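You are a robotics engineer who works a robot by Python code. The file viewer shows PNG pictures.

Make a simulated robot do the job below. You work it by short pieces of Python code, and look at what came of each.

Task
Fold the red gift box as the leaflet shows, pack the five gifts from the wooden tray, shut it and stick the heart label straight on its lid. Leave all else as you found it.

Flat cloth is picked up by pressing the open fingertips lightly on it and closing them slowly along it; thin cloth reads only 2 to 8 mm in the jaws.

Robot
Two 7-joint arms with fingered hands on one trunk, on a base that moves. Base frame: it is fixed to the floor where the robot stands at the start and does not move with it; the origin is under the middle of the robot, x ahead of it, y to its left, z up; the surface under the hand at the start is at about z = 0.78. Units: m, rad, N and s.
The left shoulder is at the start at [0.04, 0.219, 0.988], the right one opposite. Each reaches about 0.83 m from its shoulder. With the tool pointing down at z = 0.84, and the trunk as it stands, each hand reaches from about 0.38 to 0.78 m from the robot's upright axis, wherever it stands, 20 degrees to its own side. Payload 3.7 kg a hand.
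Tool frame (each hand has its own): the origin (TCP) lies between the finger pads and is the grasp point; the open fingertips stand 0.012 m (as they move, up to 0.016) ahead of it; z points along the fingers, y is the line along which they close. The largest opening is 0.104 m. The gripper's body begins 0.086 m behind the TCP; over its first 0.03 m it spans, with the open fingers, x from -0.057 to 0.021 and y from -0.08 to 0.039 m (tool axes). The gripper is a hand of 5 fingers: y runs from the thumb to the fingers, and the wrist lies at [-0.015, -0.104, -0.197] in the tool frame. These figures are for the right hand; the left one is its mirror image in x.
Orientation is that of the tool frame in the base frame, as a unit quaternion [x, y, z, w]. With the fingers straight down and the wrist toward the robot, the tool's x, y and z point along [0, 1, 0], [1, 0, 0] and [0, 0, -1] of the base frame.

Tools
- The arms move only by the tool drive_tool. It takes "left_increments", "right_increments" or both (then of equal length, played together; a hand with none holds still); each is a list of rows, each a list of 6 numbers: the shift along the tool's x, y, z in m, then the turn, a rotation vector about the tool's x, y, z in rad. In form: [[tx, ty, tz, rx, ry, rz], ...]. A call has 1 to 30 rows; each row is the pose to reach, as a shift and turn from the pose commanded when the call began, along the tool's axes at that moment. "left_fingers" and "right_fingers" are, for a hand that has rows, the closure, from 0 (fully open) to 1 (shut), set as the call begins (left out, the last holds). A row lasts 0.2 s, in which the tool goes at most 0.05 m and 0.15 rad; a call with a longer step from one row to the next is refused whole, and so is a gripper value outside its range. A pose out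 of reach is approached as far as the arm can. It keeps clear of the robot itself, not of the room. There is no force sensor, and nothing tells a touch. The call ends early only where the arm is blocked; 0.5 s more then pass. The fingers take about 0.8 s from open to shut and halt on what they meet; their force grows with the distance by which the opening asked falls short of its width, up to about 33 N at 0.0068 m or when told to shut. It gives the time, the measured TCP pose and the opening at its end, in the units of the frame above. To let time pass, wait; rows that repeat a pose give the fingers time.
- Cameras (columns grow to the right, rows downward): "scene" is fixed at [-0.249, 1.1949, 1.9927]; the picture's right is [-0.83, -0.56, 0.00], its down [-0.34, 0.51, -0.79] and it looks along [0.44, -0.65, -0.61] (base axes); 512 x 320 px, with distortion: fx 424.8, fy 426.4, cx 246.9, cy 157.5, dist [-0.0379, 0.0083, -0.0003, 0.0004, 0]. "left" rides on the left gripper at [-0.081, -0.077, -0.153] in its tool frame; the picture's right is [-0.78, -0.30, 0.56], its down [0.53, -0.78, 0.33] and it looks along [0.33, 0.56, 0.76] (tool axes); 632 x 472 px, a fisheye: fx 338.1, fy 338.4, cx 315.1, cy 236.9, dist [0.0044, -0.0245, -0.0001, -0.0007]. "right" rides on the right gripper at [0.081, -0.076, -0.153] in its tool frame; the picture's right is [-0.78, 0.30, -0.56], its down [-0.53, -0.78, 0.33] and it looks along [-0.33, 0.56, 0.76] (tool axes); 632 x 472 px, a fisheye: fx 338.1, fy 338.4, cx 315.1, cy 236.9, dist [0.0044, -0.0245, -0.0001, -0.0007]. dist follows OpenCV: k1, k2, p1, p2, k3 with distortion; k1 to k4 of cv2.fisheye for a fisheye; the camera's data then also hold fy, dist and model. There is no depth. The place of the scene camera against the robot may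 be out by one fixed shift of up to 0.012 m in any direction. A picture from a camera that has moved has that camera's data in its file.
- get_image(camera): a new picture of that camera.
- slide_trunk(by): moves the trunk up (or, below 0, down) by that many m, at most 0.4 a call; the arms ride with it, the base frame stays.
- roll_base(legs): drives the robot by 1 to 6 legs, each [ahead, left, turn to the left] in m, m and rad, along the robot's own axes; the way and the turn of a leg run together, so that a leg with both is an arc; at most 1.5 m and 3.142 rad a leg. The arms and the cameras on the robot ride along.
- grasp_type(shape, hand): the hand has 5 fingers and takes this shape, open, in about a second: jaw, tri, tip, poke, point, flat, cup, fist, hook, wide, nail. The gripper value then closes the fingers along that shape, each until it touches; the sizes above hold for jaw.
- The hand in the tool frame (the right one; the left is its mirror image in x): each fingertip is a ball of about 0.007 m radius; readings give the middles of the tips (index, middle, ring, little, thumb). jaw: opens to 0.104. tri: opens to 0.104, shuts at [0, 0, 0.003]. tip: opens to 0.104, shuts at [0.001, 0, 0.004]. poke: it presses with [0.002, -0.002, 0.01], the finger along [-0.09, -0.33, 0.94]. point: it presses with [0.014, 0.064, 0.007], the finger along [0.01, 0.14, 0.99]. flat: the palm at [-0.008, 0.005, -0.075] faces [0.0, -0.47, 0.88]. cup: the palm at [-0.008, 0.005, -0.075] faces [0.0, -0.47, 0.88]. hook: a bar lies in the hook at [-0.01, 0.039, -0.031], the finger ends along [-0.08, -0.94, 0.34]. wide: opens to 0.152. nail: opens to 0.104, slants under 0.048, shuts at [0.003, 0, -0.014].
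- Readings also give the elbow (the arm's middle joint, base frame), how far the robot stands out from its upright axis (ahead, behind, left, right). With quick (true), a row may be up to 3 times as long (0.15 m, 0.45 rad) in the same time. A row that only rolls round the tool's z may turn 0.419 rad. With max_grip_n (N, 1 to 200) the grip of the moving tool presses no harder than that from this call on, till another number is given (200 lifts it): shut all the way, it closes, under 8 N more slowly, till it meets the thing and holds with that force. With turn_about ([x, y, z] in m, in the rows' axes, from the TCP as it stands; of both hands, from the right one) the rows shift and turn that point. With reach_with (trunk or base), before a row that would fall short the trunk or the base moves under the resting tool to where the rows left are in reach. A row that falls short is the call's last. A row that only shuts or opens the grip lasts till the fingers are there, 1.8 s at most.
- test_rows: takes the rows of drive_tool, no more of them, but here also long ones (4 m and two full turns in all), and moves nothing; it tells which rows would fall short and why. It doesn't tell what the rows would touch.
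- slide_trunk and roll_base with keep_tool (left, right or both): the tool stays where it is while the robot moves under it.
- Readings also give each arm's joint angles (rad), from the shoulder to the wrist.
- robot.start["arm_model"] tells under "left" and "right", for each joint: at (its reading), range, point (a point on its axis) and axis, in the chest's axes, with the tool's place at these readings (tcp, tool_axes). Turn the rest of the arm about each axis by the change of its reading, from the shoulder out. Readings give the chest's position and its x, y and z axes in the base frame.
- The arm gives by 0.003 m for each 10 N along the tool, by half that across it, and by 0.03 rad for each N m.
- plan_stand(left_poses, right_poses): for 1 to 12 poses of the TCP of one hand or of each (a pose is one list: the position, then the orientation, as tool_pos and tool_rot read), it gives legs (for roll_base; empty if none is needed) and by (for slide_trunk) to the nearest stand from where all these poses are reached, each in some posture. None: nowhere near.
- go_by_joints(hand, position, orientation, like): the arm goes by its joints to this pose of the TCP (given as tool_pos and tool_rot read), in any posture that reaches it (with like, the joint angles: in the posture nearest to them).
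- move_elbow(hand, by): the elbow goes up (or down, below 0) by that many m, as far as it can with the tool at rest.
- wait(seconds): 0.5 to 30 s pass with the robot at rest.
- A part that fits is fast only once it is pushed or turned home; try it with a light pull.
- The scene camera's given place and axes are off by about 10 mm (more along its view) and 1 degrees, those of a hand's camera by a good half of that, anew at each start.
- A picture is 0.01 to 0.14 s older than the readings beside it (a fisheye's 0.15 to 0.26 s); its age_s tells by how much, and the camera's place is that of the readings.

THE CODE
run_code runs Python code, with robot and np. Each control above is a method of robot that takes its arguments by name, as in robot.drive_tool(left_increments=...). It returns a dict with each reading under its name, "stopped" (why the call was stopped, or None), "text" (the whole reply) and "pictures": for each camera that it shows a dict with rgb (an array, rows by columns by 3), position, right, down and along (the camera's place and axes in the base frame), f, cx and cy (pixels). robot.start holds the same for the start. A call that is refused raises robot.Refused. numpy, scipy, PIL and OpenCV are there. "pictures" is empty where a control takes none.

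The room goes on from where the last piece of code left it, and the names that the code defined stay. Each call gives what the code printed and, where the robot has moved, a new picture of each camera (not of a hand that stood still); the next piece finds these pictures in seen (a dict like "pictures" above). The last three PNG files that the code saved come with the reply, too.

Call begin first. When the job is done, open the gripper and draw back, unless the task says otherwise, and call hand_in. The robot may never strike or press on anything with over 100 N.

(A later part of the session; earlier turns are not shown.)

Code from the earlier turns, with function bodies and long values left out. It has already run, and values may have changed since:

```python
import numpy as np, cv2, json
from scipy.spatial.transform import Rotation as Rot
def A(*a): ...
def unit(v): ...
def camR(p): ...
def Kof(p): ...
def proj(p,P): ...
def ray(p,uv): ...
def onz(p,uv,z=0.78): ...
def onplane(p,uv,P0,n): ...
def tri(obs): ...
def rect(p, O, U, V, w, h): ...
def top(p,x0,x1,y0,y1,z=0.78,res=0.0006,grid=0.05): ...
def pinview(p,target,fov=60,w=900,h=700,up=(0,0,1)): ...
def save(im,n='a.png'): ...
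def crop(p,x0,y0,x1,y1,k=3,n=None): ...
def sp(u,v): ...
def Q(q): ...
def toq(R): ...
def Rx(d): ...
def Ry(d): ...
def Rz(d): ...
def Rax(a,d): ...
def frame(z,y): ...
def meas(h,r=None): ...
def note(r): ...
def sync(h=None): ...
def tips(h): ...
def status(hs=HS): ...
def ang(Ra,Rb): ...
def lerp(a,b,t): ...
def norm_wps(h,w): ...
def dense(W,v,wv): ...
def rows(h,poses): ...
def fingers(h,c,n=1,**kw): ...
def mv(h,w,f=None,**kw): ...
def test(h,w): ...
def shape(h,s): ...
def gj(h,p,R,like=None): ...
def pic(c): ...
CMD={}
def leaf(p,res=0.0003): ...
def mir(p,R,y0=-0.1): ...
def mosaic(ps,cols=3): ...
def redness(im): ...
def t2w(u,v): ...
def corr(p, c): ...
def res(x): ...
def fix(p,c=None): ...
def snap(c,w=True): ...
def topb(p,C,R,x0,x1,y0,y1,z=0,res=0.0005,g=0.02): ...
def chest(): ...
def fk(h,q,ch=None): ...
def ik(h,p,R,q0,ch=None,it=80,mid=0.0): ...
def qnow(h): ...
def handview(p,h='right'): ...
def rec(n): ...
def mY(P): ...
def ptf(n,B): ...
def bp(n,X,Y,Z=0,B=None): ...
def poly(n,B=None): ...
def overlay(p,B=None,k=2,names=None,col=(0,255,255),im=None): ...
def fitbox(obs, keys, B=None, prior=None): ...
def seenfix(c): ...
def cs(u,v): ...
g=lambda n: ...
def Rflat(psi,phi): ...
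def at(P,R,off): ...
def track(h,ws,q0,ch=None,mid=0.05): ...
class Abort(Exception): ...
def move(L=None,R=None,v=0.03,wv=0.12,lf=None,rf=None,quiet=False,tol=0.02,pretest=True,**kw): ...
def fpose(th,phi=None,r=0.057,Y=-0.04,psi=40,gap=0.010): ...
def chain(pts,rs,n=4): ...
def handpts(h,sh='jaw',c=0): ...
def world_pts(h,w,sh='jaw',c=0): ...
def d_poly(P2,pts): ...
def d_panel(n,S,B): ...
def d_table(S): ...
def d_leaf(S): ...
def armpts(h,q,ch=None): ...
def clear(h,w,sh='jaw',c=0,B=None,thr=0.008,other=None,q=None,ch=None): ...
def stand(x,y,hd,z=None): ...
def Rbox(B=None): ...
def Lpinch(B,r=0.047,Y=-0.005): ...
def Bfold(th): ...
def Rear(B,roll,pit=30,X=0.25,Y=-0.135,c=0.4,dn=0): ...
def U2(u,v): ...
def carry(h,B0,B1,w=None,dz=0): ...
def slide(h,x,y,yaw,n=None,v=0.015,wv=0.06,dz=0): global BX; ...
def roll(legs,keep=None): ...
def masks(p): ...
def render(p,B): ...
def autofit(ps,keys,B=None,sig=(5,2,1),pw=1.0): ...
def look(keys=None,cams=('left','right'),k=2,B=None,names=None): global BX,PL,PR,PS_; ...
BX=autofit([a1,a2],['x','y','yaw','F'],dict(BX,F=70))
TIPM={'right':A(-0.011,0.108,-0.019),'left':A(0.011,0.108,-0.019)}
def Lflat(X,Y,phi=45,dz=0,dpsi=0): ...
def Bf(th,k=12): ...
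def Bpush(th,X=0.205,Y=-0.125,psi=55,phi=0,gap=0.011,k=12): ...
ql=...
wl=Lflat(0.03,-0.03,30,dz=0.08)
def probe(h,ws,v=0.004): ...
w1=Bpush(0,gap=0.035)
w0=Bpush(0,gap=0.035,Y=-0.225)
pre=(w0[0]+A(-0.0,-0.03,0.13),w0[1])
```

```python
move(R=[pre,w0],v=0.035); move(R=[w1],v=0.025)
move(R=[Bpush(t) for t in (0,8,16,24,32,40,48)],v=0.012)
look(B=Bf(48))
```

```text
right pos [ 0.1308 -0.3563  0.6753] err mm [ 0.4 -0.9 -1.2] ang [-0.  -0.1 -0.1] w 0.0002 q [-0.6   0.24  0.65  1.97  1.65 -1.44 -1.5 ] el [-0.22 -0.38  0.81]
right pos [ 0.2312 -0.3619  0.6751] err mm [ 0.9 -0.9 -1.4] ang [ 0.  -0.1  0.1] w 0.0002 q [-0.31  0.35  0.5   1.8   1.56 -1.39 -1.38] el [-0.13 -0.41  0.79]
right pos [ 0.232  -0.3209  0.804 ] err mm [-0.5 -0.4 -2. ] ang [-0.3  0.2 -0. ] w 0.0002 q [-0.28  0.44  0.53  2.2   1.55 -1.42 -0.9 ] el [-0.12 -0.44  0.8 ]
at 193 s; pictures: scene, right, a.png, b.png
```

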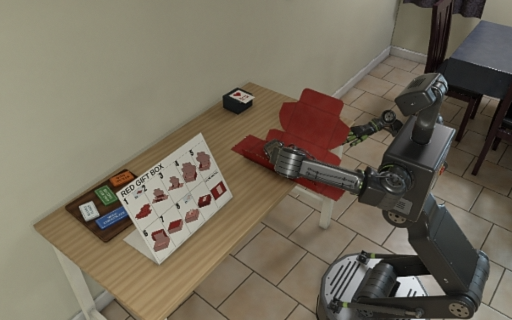

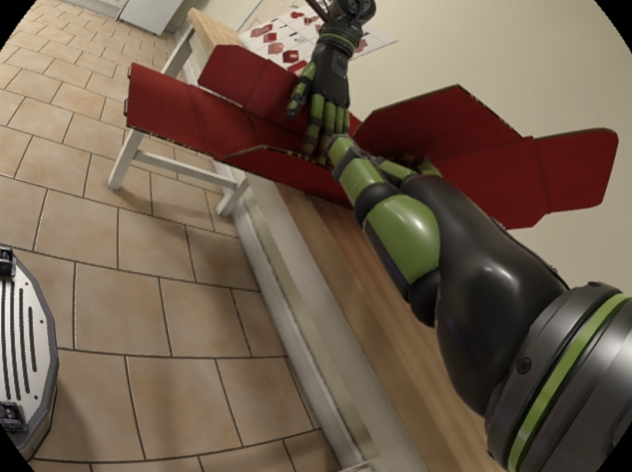

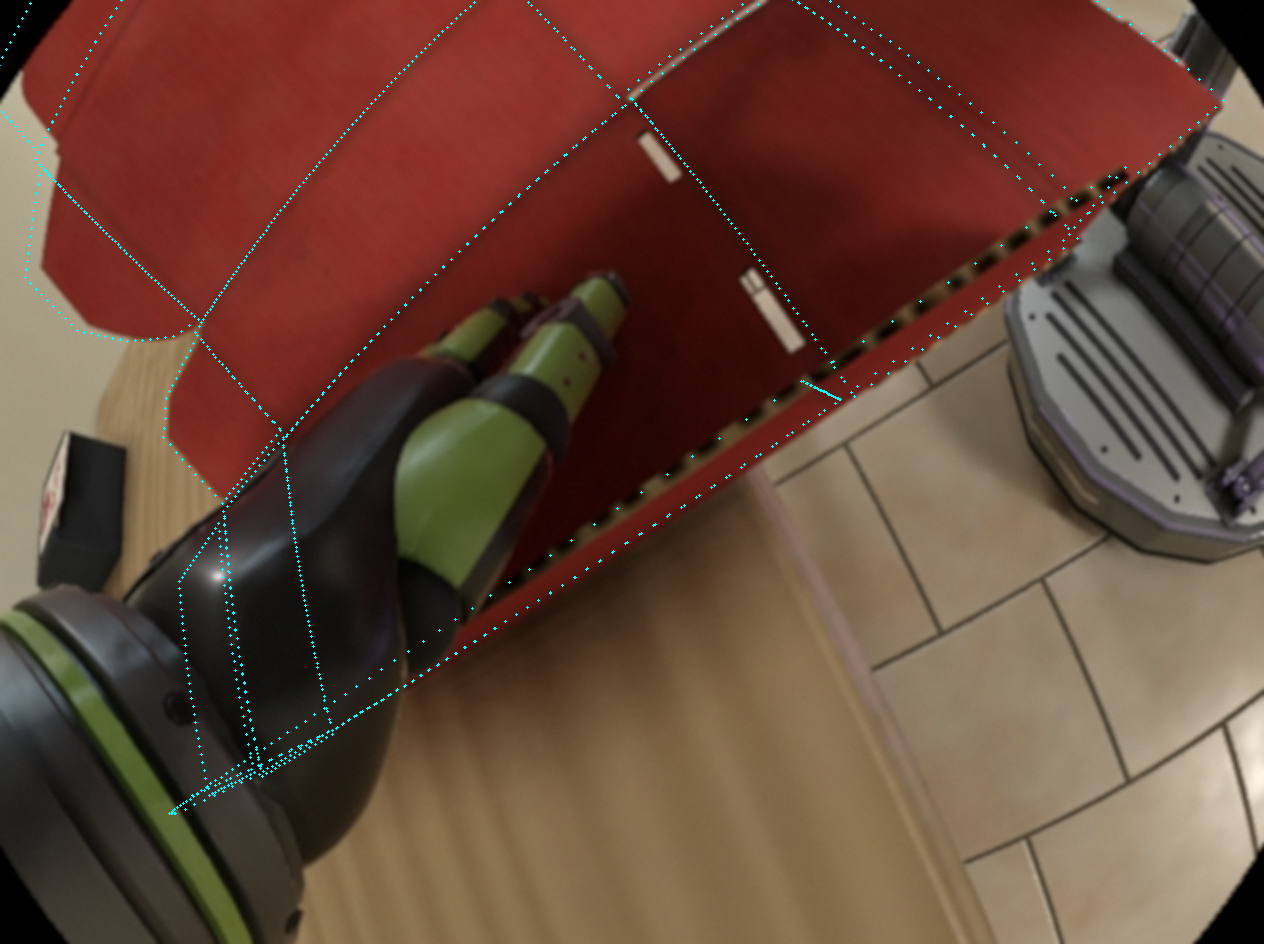

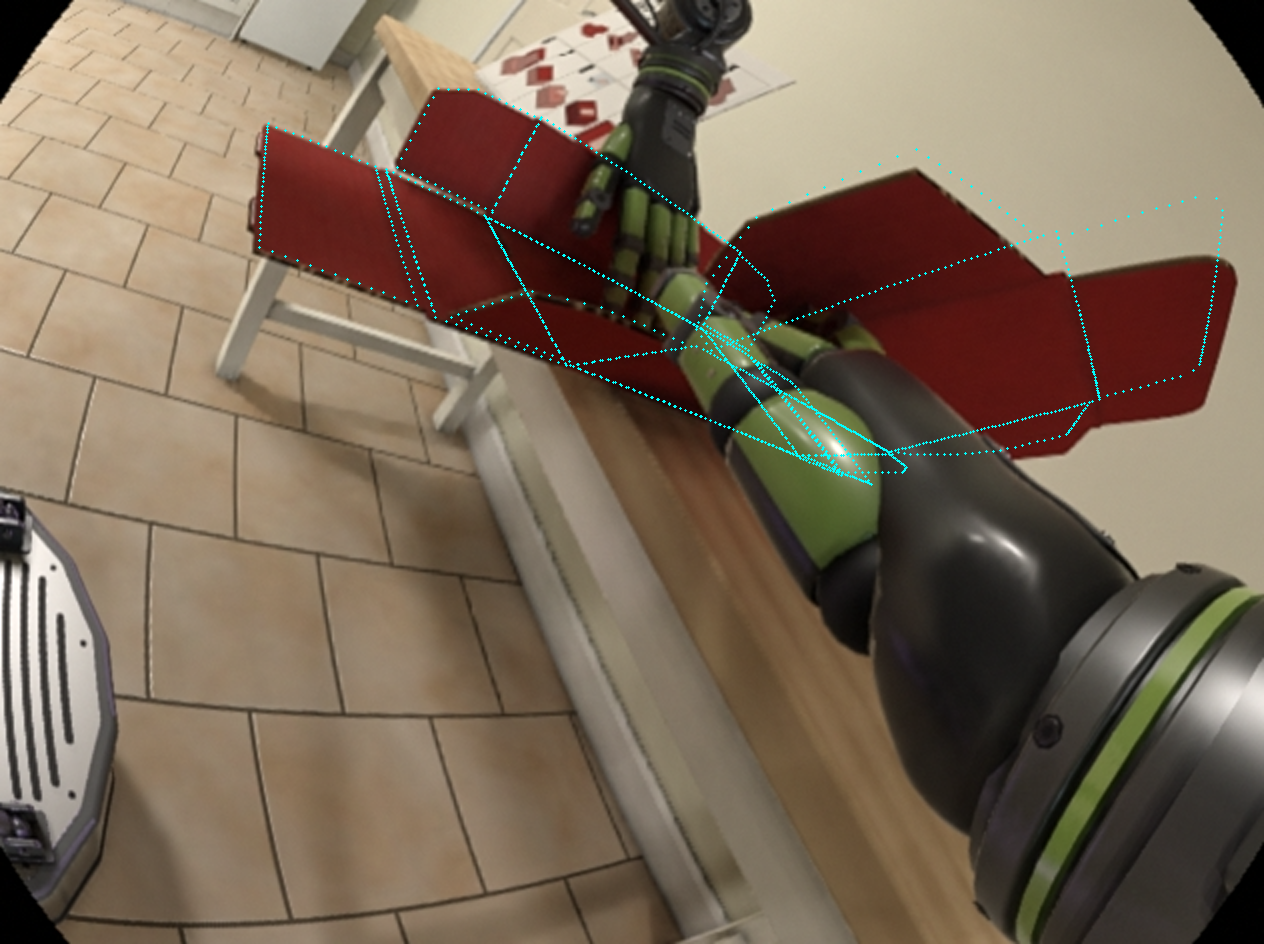

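```python
move(R=[Bpush(t,psi=55+(t-48)*0.3,phi=(t-48)*0.3,k=9) for t in (56,64,72,80,88,92)],v=0.012)
look(['x','y','yaw','B','lid'],B=Bf(92,9))
move(R=[Bpush(t,psi=68,phi=13,k=0) for t in (80,68,56,45)],v=0.02)
look(['x','y','yaw','B','lid'],B=Bf(58,0),cams=('left','right','scene'))
```

```text
right pos [ 0.2496 -0.2577  0.8583] err mm [ 0.8 -0.3 -2.4] ang [-0.   0.1 -0.3] w 0.0002 q [ 0.16  0.67  0.12  2.27  1.48 -1.55 -0.52] el [-0.   -0.49  0.83]
fit x=0.4249 y=-0.0985 yaw=-93.4(0.1) B=93.3(0.3) lid=4.0(0.4)
right pos [ 0.2418 -0.3552  0.812 ] err mm [-0.3 -0.8 -2.4] ang [-0.1  0.  -0.1] w 0.0002 q [-0.08  0.7   0.4   2.06  1.61 -1.6  -0.9 ] el [-0.06 -0.5   0.84]
fit x=0.4248 y=-0.0979 yaw=-93.2(0.1) B=46.9(0.2) lid=4.2(0.3)
at 199 s; pictures: scene, right, a.png, b.png, c.png
```

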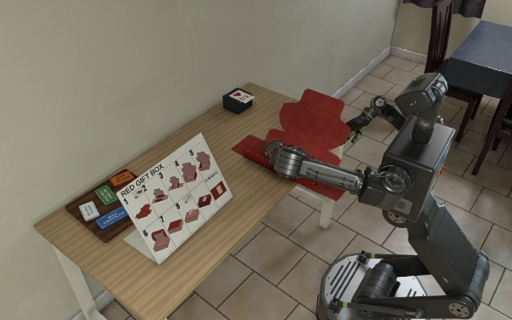

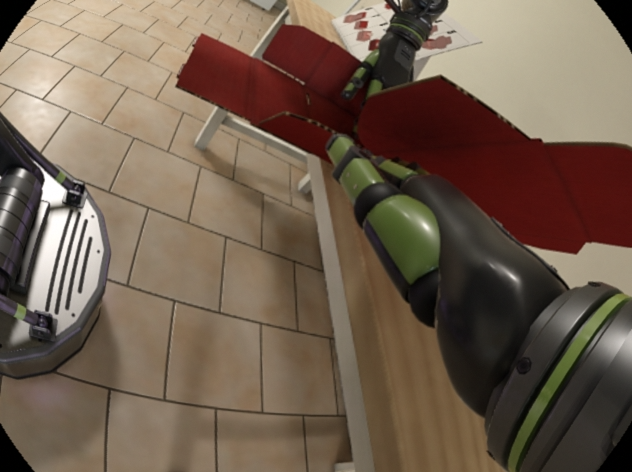

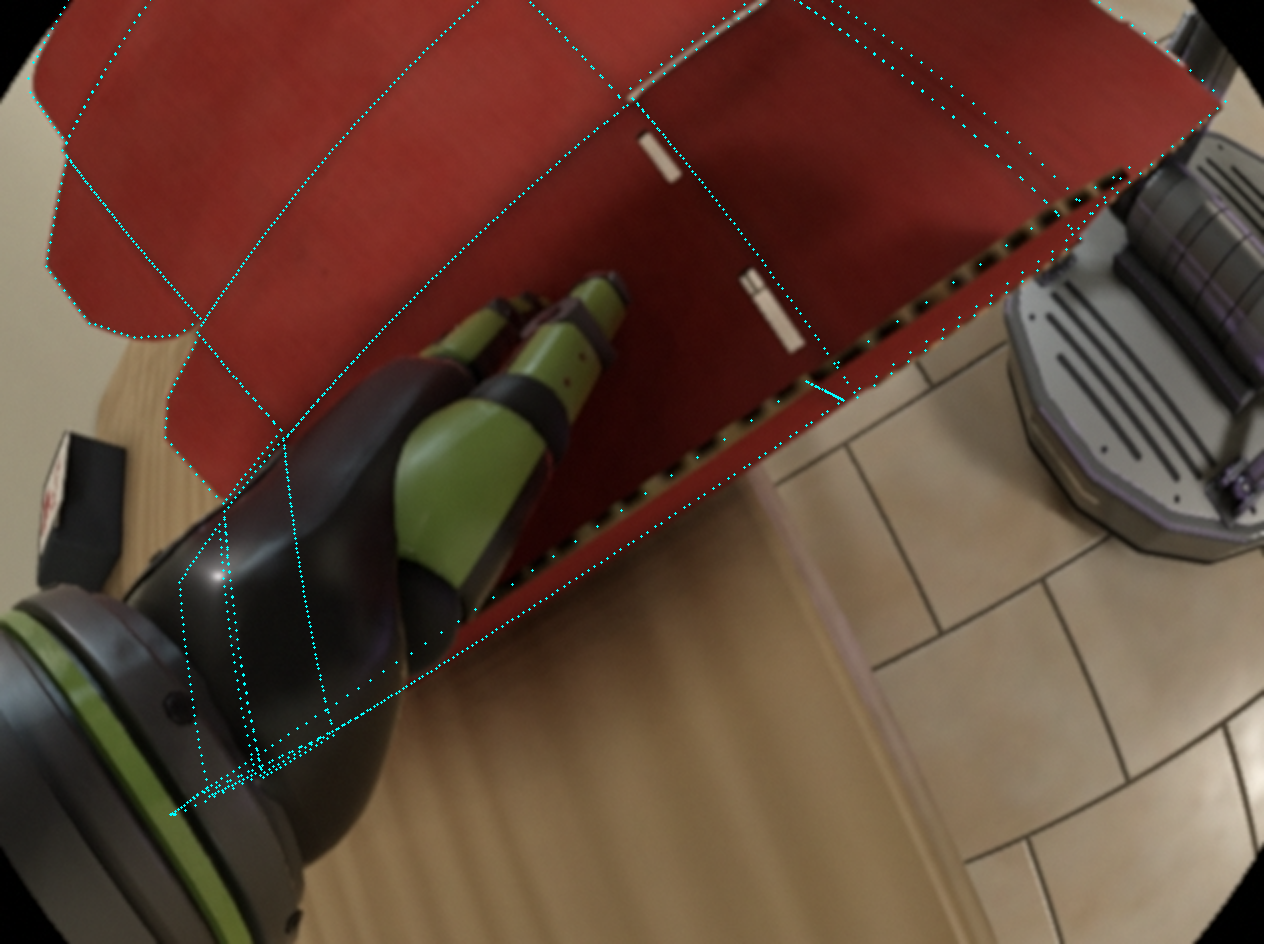

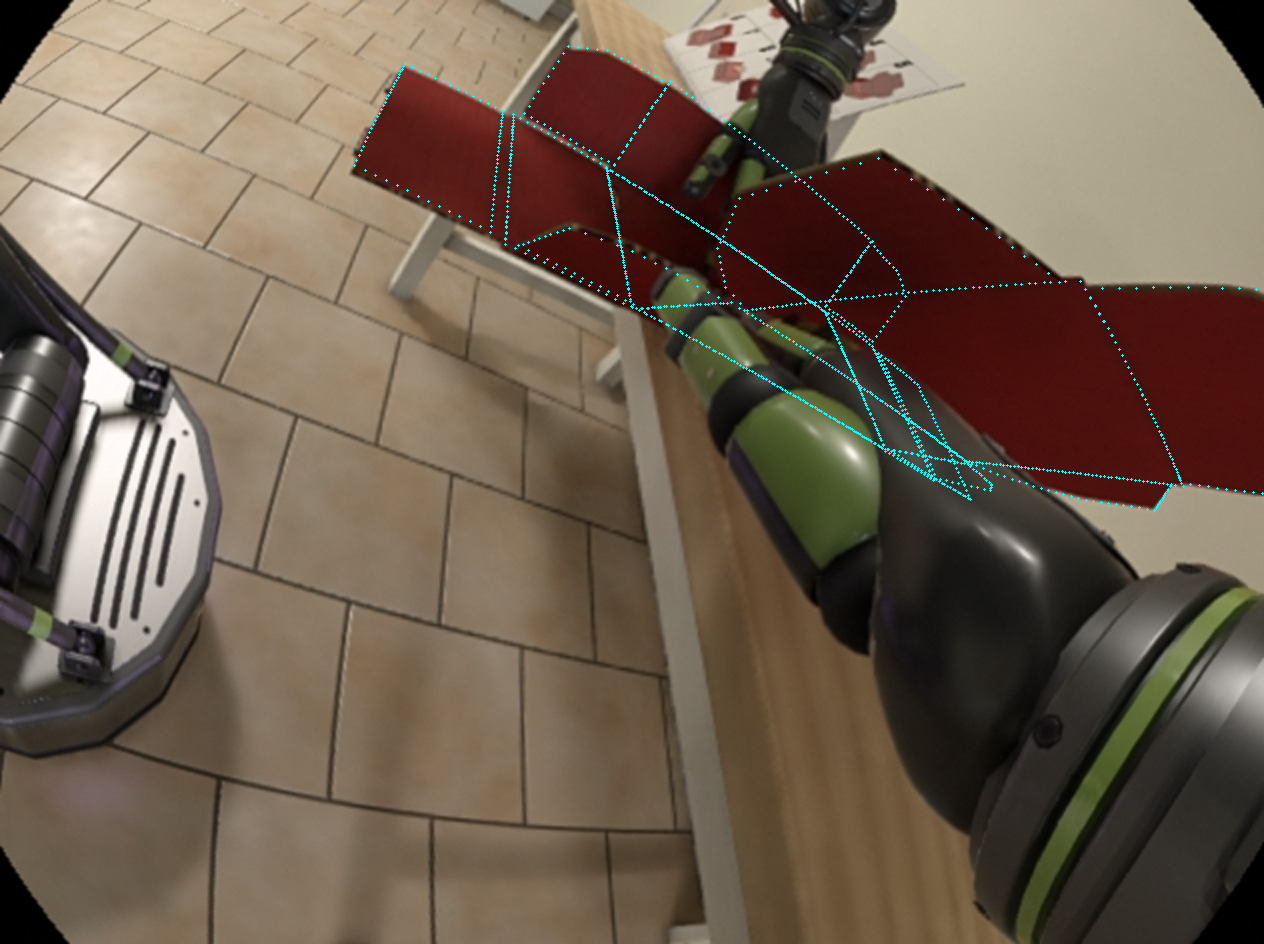

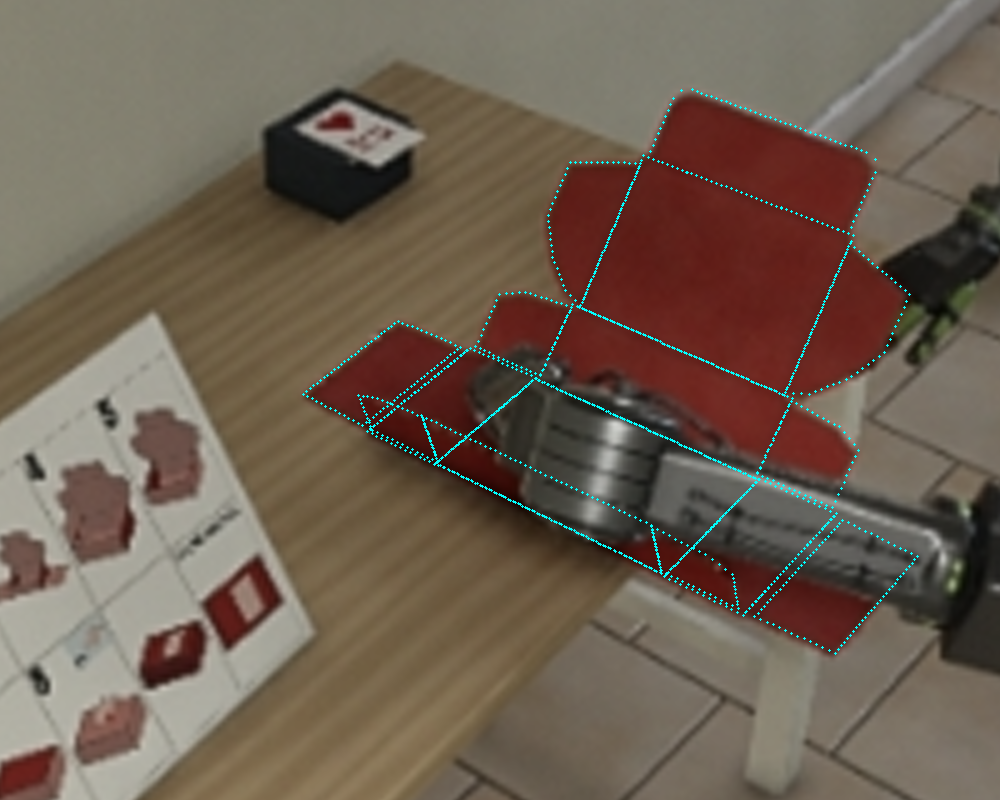

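```python
for X,Y,phi,dp in ((0.012,-0.03,38,0),(0.0,-0.04,38,30),(0.01,-0.04,33,35),(0.0,-0.05,35,45),(0.01,-0.05,28,45),(0.01,-0.04,25,60),(0.0,-0.04,25,75)):
    wl=Lflat(X,Y,phi,dpsi=dp,dz=-0.003); ql,e=ik('left',*wl,qnow('left')); print(X,Y,phi,dp,ql.round(2),round(e,4), clear('left',wl,'flat',B=dict(BX,B=132,lid=6),thr=0.02,q=ql))
```

```text
0.012 -0.03 38 0 [ 1.83  0.38 -2.26  1.46 -0.74  0.73  2.09] 0.0 i-base:1 i-TABLE:3 m-base:-1 m-TABLE:2 r-base:4 r-TABLE:6 l-base:19 t-F:3 palm-F:16 wrist-lid:16 wrist-flap:-19 cam-flap:7 arm-flap:-16
0.0 -0.04 38 30 [ 2.16  0.22 -2.55  1.92 -0.94  0.13  2.98] 0.0706 i-base:1 i-TABLE:3 m-base:-1 m-TABLE:2 r-base:4 r-TABLE:6 l-base:19 l-F:12 t-F:12 t-tFR:13 palm-F:7 wrist-lid:10 wrist-flap:-15 wrist-eR:15 arm-flap:3
0.01 -0.04 33 35 [ 2.17  0.17 -2.55  2.   -0.03 -0.11  2.19] 0.0943 i-base:0 i-TABLE:2 m-base:-1 m-TABLE:2 r-base:3 r-TABLE:5 l-base:17 l-F:15 l-TABLE:19 t-F:12 t-tFR:12 palm-F:5 palm-tFR:18 wrist-lid:12 wrist-flap:5 wrist-eR:14 arm-flap:20
0.0 -0.05 35 45 [ 2.16  0.19 -2.55  2.1   0.59 -0.3   1.74] 0.0463 i-base:0 i-TABLE:3 m-base:-1 m-TABLE:2 r-base:3 r-TABLE:6 l-base:18 l-F:14 palm-F:8 palm-lid:18 palm-tFR:13 palm-eR:14 wrist-eR:8
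0.01 -0.05 28 45 [ 2.02  0.3  -2.55  2.13  0.33 -0.46  1.86] 0.0024 i-base:-1 i-TABLE:2 m-base:-1 m-TABLE:2 r-base:2 r-TABLE:5 l-base:14 l-F:14 l-TABLE:17 t-tFR:17 palm-F:-1 palm-tFR:0 wrist-eR:15
0.01 -0.04 25 60 [ 2.01  0.12 -2.55  2.18  0.32 -0.75  2.24] 0.0002 i-base:-2 i-lid:20 i-eR:18 i-TABLE:1 m-base:-1 m-TABLE:2 r-base:2 r-TABLE:4 l-base:12 l-TABLE:15 t-B:9 t-lid:18 t-tBR:11 t-eR:16 palm-F:18 palm-lid:16 palm-tFR:10 palm-eR:12 wrist-eR:-2
0.0 -0.04 25 75 [ 2.08 -0.14 -2.55  2.18  0.54 -0.88  2.55] 0.0002 i-base:-2 i-B:18 i-lid:14 i-tBR:19 i-eR:10 i-TABLE:1 m-base:-1 m-eR:20 m-TABLE:2 r-base:2 r-TABLE:4 l-base:12 l-TABLE:15 t-B:4 t-lid:15 t-tBR:5 t-eR:5 palm-B:19 palm-lid:12 palm-eR:-3 wrist-eR:0
at 199 s; pictures: none, as the robot has not moved
```

```python
def Wpush(th,r=0.064,Y=-0.035,psi=72,phi=None,gap=0.011):
    if phi is None: phi=8+max(0,th-45)*0.25
    return at(bp('B',0.0785+r,Y,-gap,dict(BX,B=th)),Rflat(psi,phi),TIPM['right'])
OL=world_pts('left',meas('left'),'flat'); qr=qnow('right')
app=[Wpush(40,r=0.10,Y=-0.09,gap=0.015),Wpush(42,gap=0.013)]
for w in app: qr,e=ik('right',*w,qr); print(qr.round(2),e,clear('right',w,'flat',q=qr))
for th in (50,70,90,110,130):
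    w=Wpush(th); qr,e=ik('right',*w,qr); print(th,qr.round(2),round(e,4),clear('right',w,'flat',B=dict(BX,B=th),q=qr,other=OL))
move(R=app,v=0.02)
move(R=[Wpush(t) for t in range(50,116,8)]+[Wpush(115)],v=0.012)
look(['x','y','yaw','B','lid'],B=dict(BX,B=115,lid=3),cams=('left','right','scene'))
```

```text
[ 0.06  0.65  0.24  1.81  1.61 -1.57 -1.1 ] 0.00015959331379739595 
[ 0.25  0.59  0.05  1.63  1.52 -1.51 -1.13] 0.00012090811115373907 
50 [ 0.27  0.6   0.04  1.67  1.5  -1.52 -1.07] 0.0 i-B:7 m-B:2 m-lid:7
70 [ 0.33  0.62 -0.03  1.76  1.44 -1.55 -0.93] 0.0 i-B:7 m-B:2
90 [ 0.42  0.62 -0.11  1.82  1.37 -1.59 -0.79] 0.0 i-B:7 m-B:2
110 [ 0.5   0.6  -0.21  1.86  1.29 -1.64 -0.68] 0.0 i-B:6 m-B:2
130 [ 0.58  0.56 -0.31  1.87  1.22 -1.69 -0.59] 0.0 i-B:6 m-B:2
right pos [ 0.3442 -0.3175  0.7564] err mm [ 1.7 -0.  -1. ] ang [ 0.1  0.  -0.1] w 0.0002 q [ 0.25  0.58  0.06  1.64  1.51 -1.52 -1.13] el [ 0.03 -0.47  0.82]
right pos [ 0.3429 -0.2562  0.8171] err mm [ 0.1 -0.5 -0.9] ang [ 0.2 -0.4 -0.2] w 0.0002 q [ 0.51  0.56 -0.21  1.87  1.25 -1.67 -0.66] el [ 0.09 -0.46  0.85]
fit x=0.4271 y=-0.0965 yaw=-93.0(0.1) B=113.3(0.3) lid=1.6(0.4)
at 204 s; pictures: scene, right, a.png, b.png, c.png
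```

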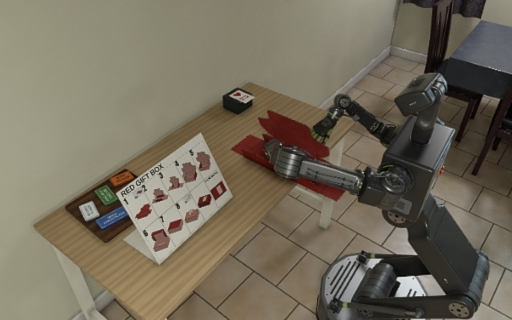

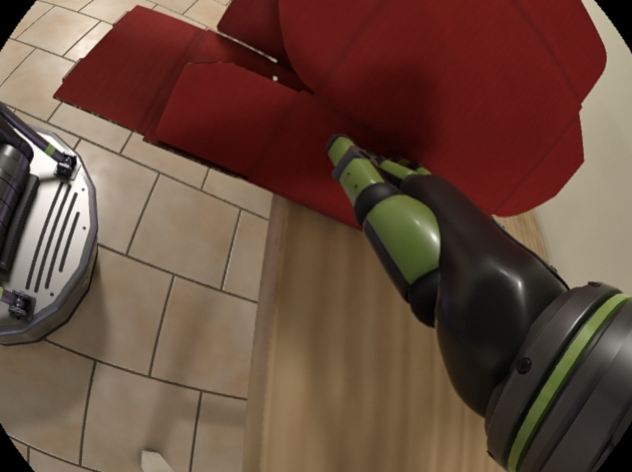

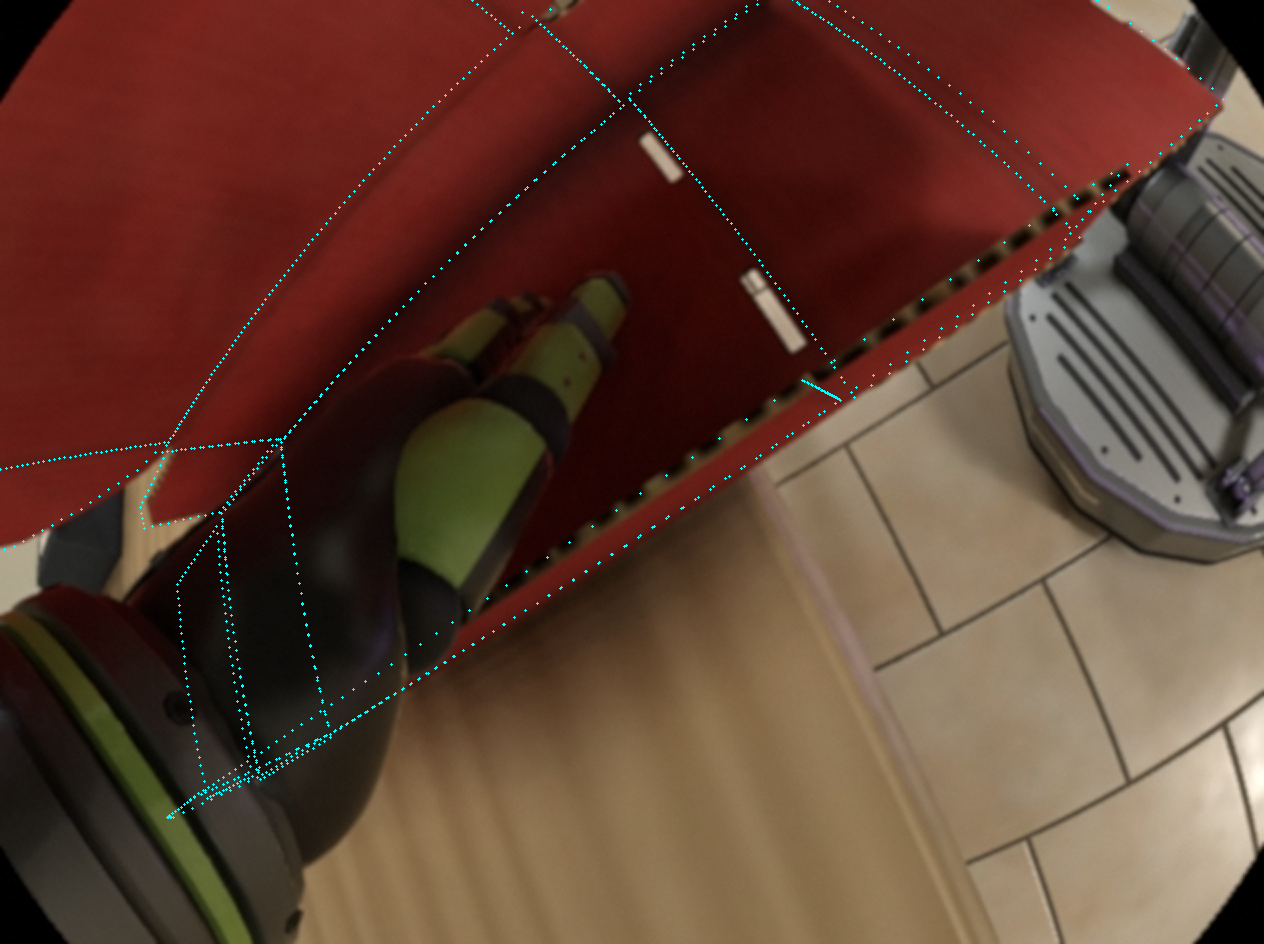

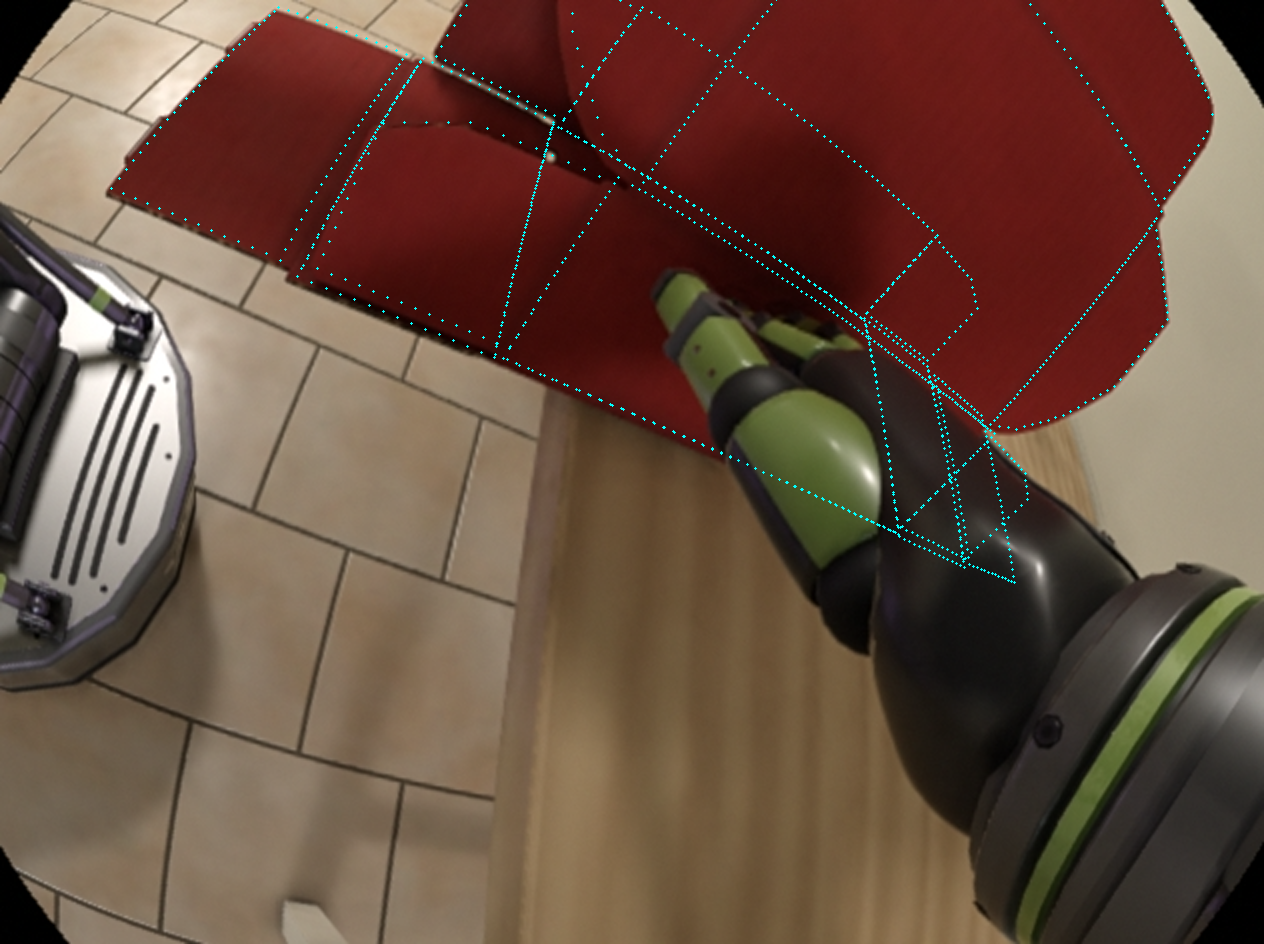

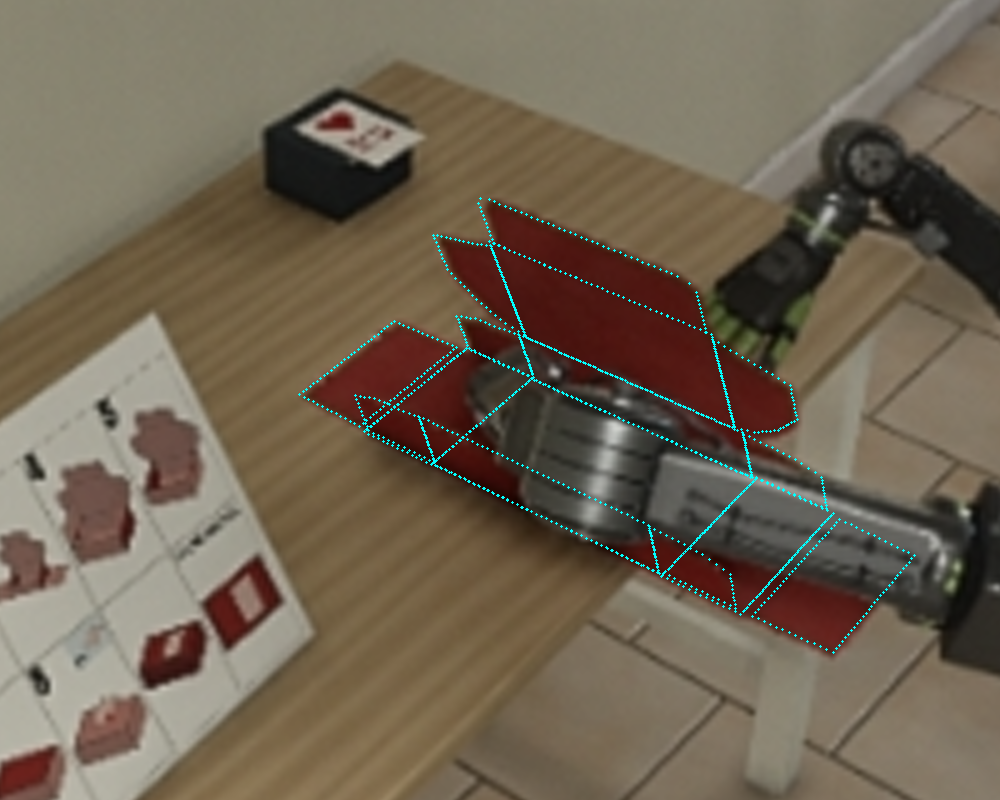

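```python
move(R=[Wpush(t) for t in (120,126)],v=0.008)
look(['B','lid'],B=dict(BX,B=124),cams=('left','right','scene'))
move(R=[Wpush(t) for t in (118,110,100,90,80,70,60)],v=0.012)
look(['B','lid'],B=dict(BX,B=85),cams=('left','right','scene'))
note(robot.wait(seconds=10))
look(['B','lid'],cams=('left','right','scene'))
```

```text
right pos [ 0.3457 -0.2445  0.8184] err mm [-0.  -0.7 -0.3] ang [ 0.2 -0.2 -0.2] w 0.0002 q [ 0.56  0.54 -0.27  1.87  1.21 -1.7  -0.61] el [ 0.1  -0.45  0.86]
fit B=127.9(0.3) lid=-1.9(0.4)
right pos [ 0.3461 -0.3048  0.7795] err mm [ 1.1 -0.1 -1. ] ang [ 0.  -0.2 -0. ] w 0.096 q [ 0.3   0.6   0.01  1.72  1.46 -1.54 -1.  ] el [ 0.04 -0.47  0.83]
fit B=79.4(0.4) lid=3.3(0.7)
fit B=79.4(0.4) lid=3.4(0.6)
at 219 s; pictures: scene, right, a.png, b.png, c.png
```

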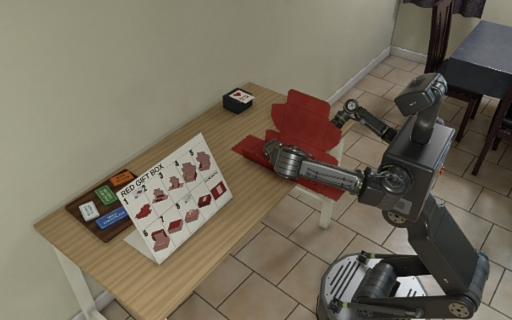

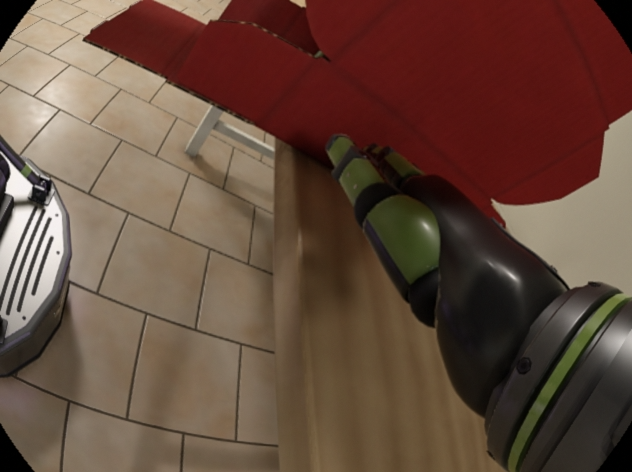

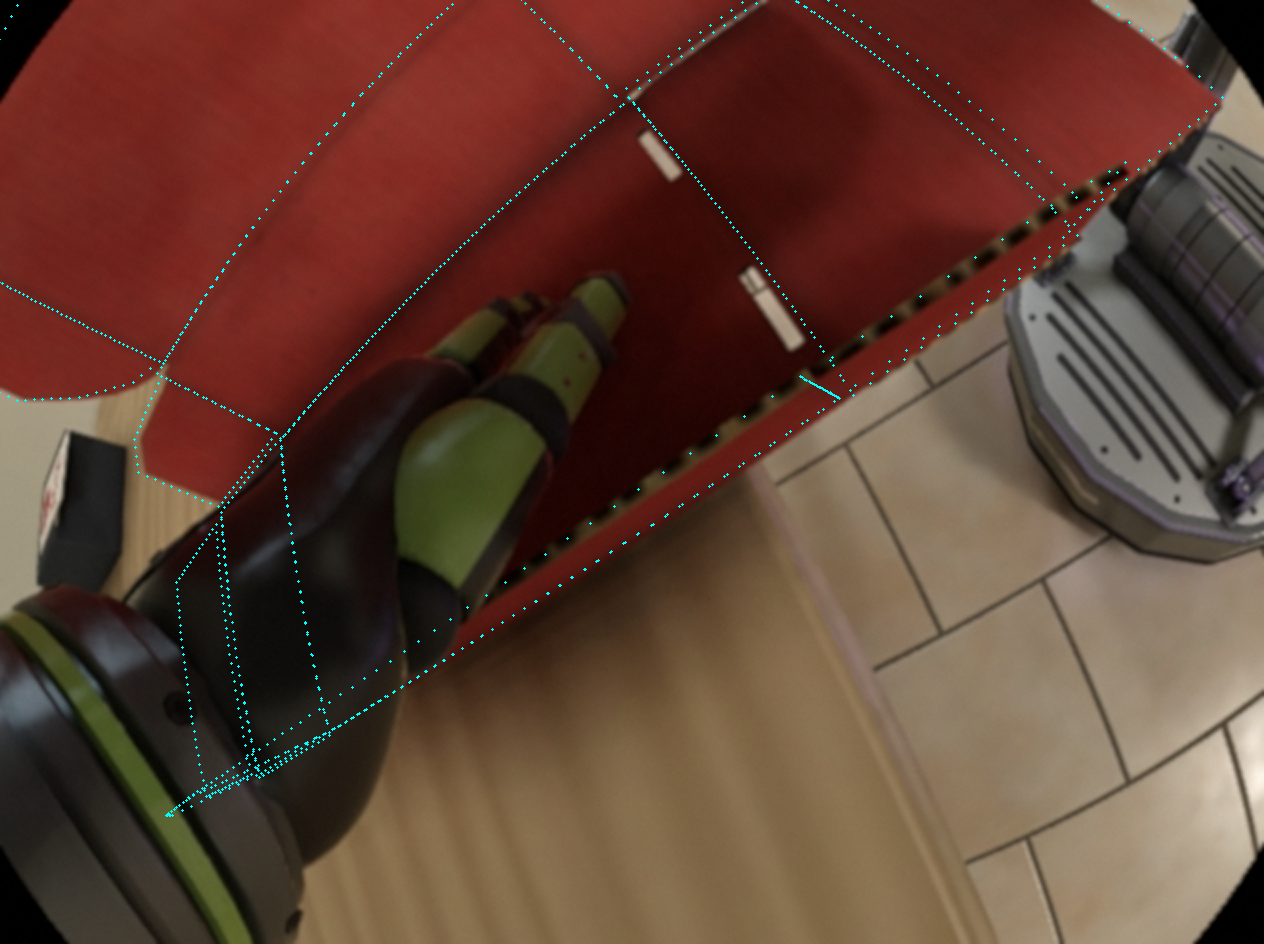

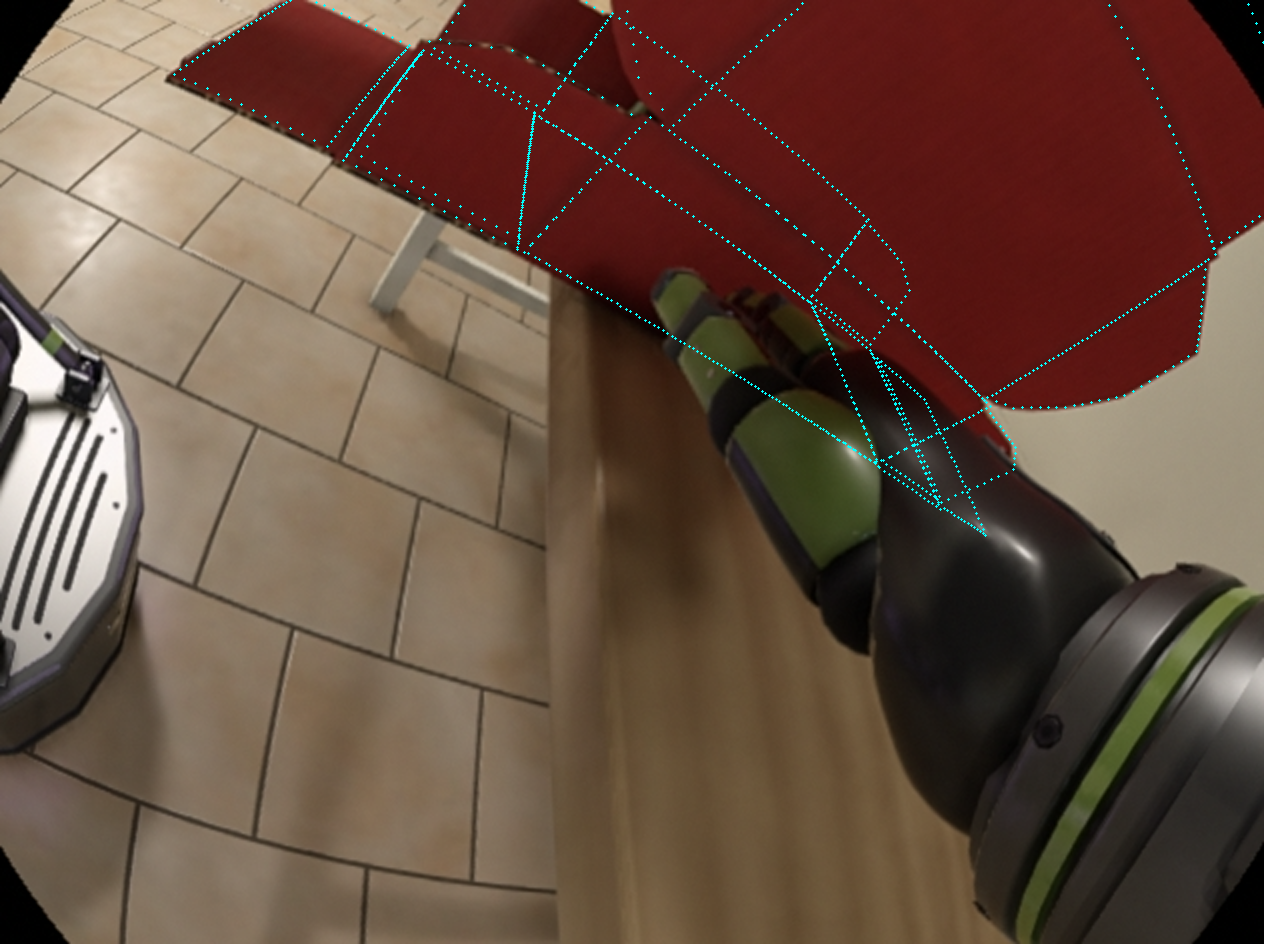

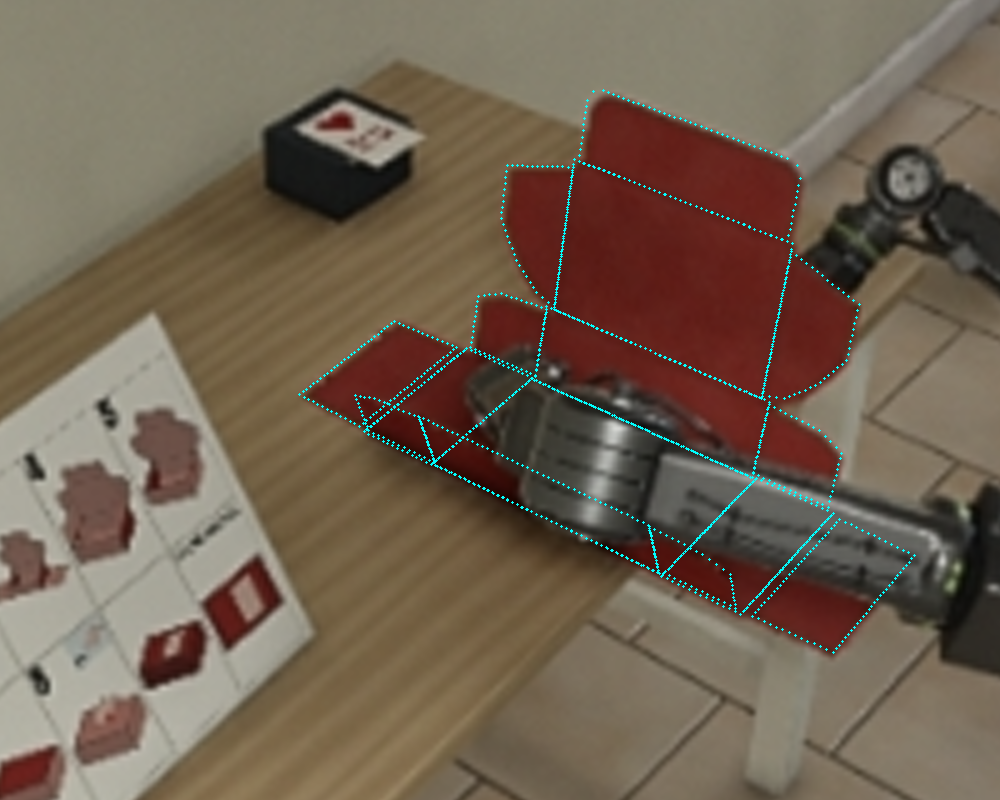

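```python
move(R=[Wpush(t) for t in (70,80,90,100,110,120,126,131,136)],v=0.01)
look(['B','lid','flap'],B=dict(BX,B=136,lid=-8,flap=-3),cams=('left','right','scene'))
save(mosaic([overlay(PL,k=1),overlay(PR,k=1)],2),'d.png')
move(R=[Wpush(t) for t in (130,120,110,100,90,80,70)],v=0.012)
look(['B','lid','flap'],B=dict(BX,B=88,lid=0,flap=0),cams=('right','scene'))
```

```text
right pos [ 0.347  -0.2358  0.8166] err mm [ 1. -1. -1.] ang [ 0.5 -0.3 -0.4] w 0.096 q [ 0.6   0.53 -0.33  1.87  1.18 -1.7  -0.56] el [ 0.11 -0.44  0.86]
fit B=135.5(0.3) lid=-2.0(0.5) flap=2.6(1.1)
right pos [ 0.3456 -0.2978  0.7893] err mm [ 0.7 -0.5 -2. ] ang [-0.1 -0.1 -0.1] w 0.096 q [ 0.34  0.61 -0.03  1.76  1.43 -1.55 -0.92] el [ 0.05 -0.47  0.84]
fit B=95.2(0.5) lid=0.5(0.8) flap=1.2(1.2)
at 226 s; pictures: scene, right, d.png, a.png, b.png
```

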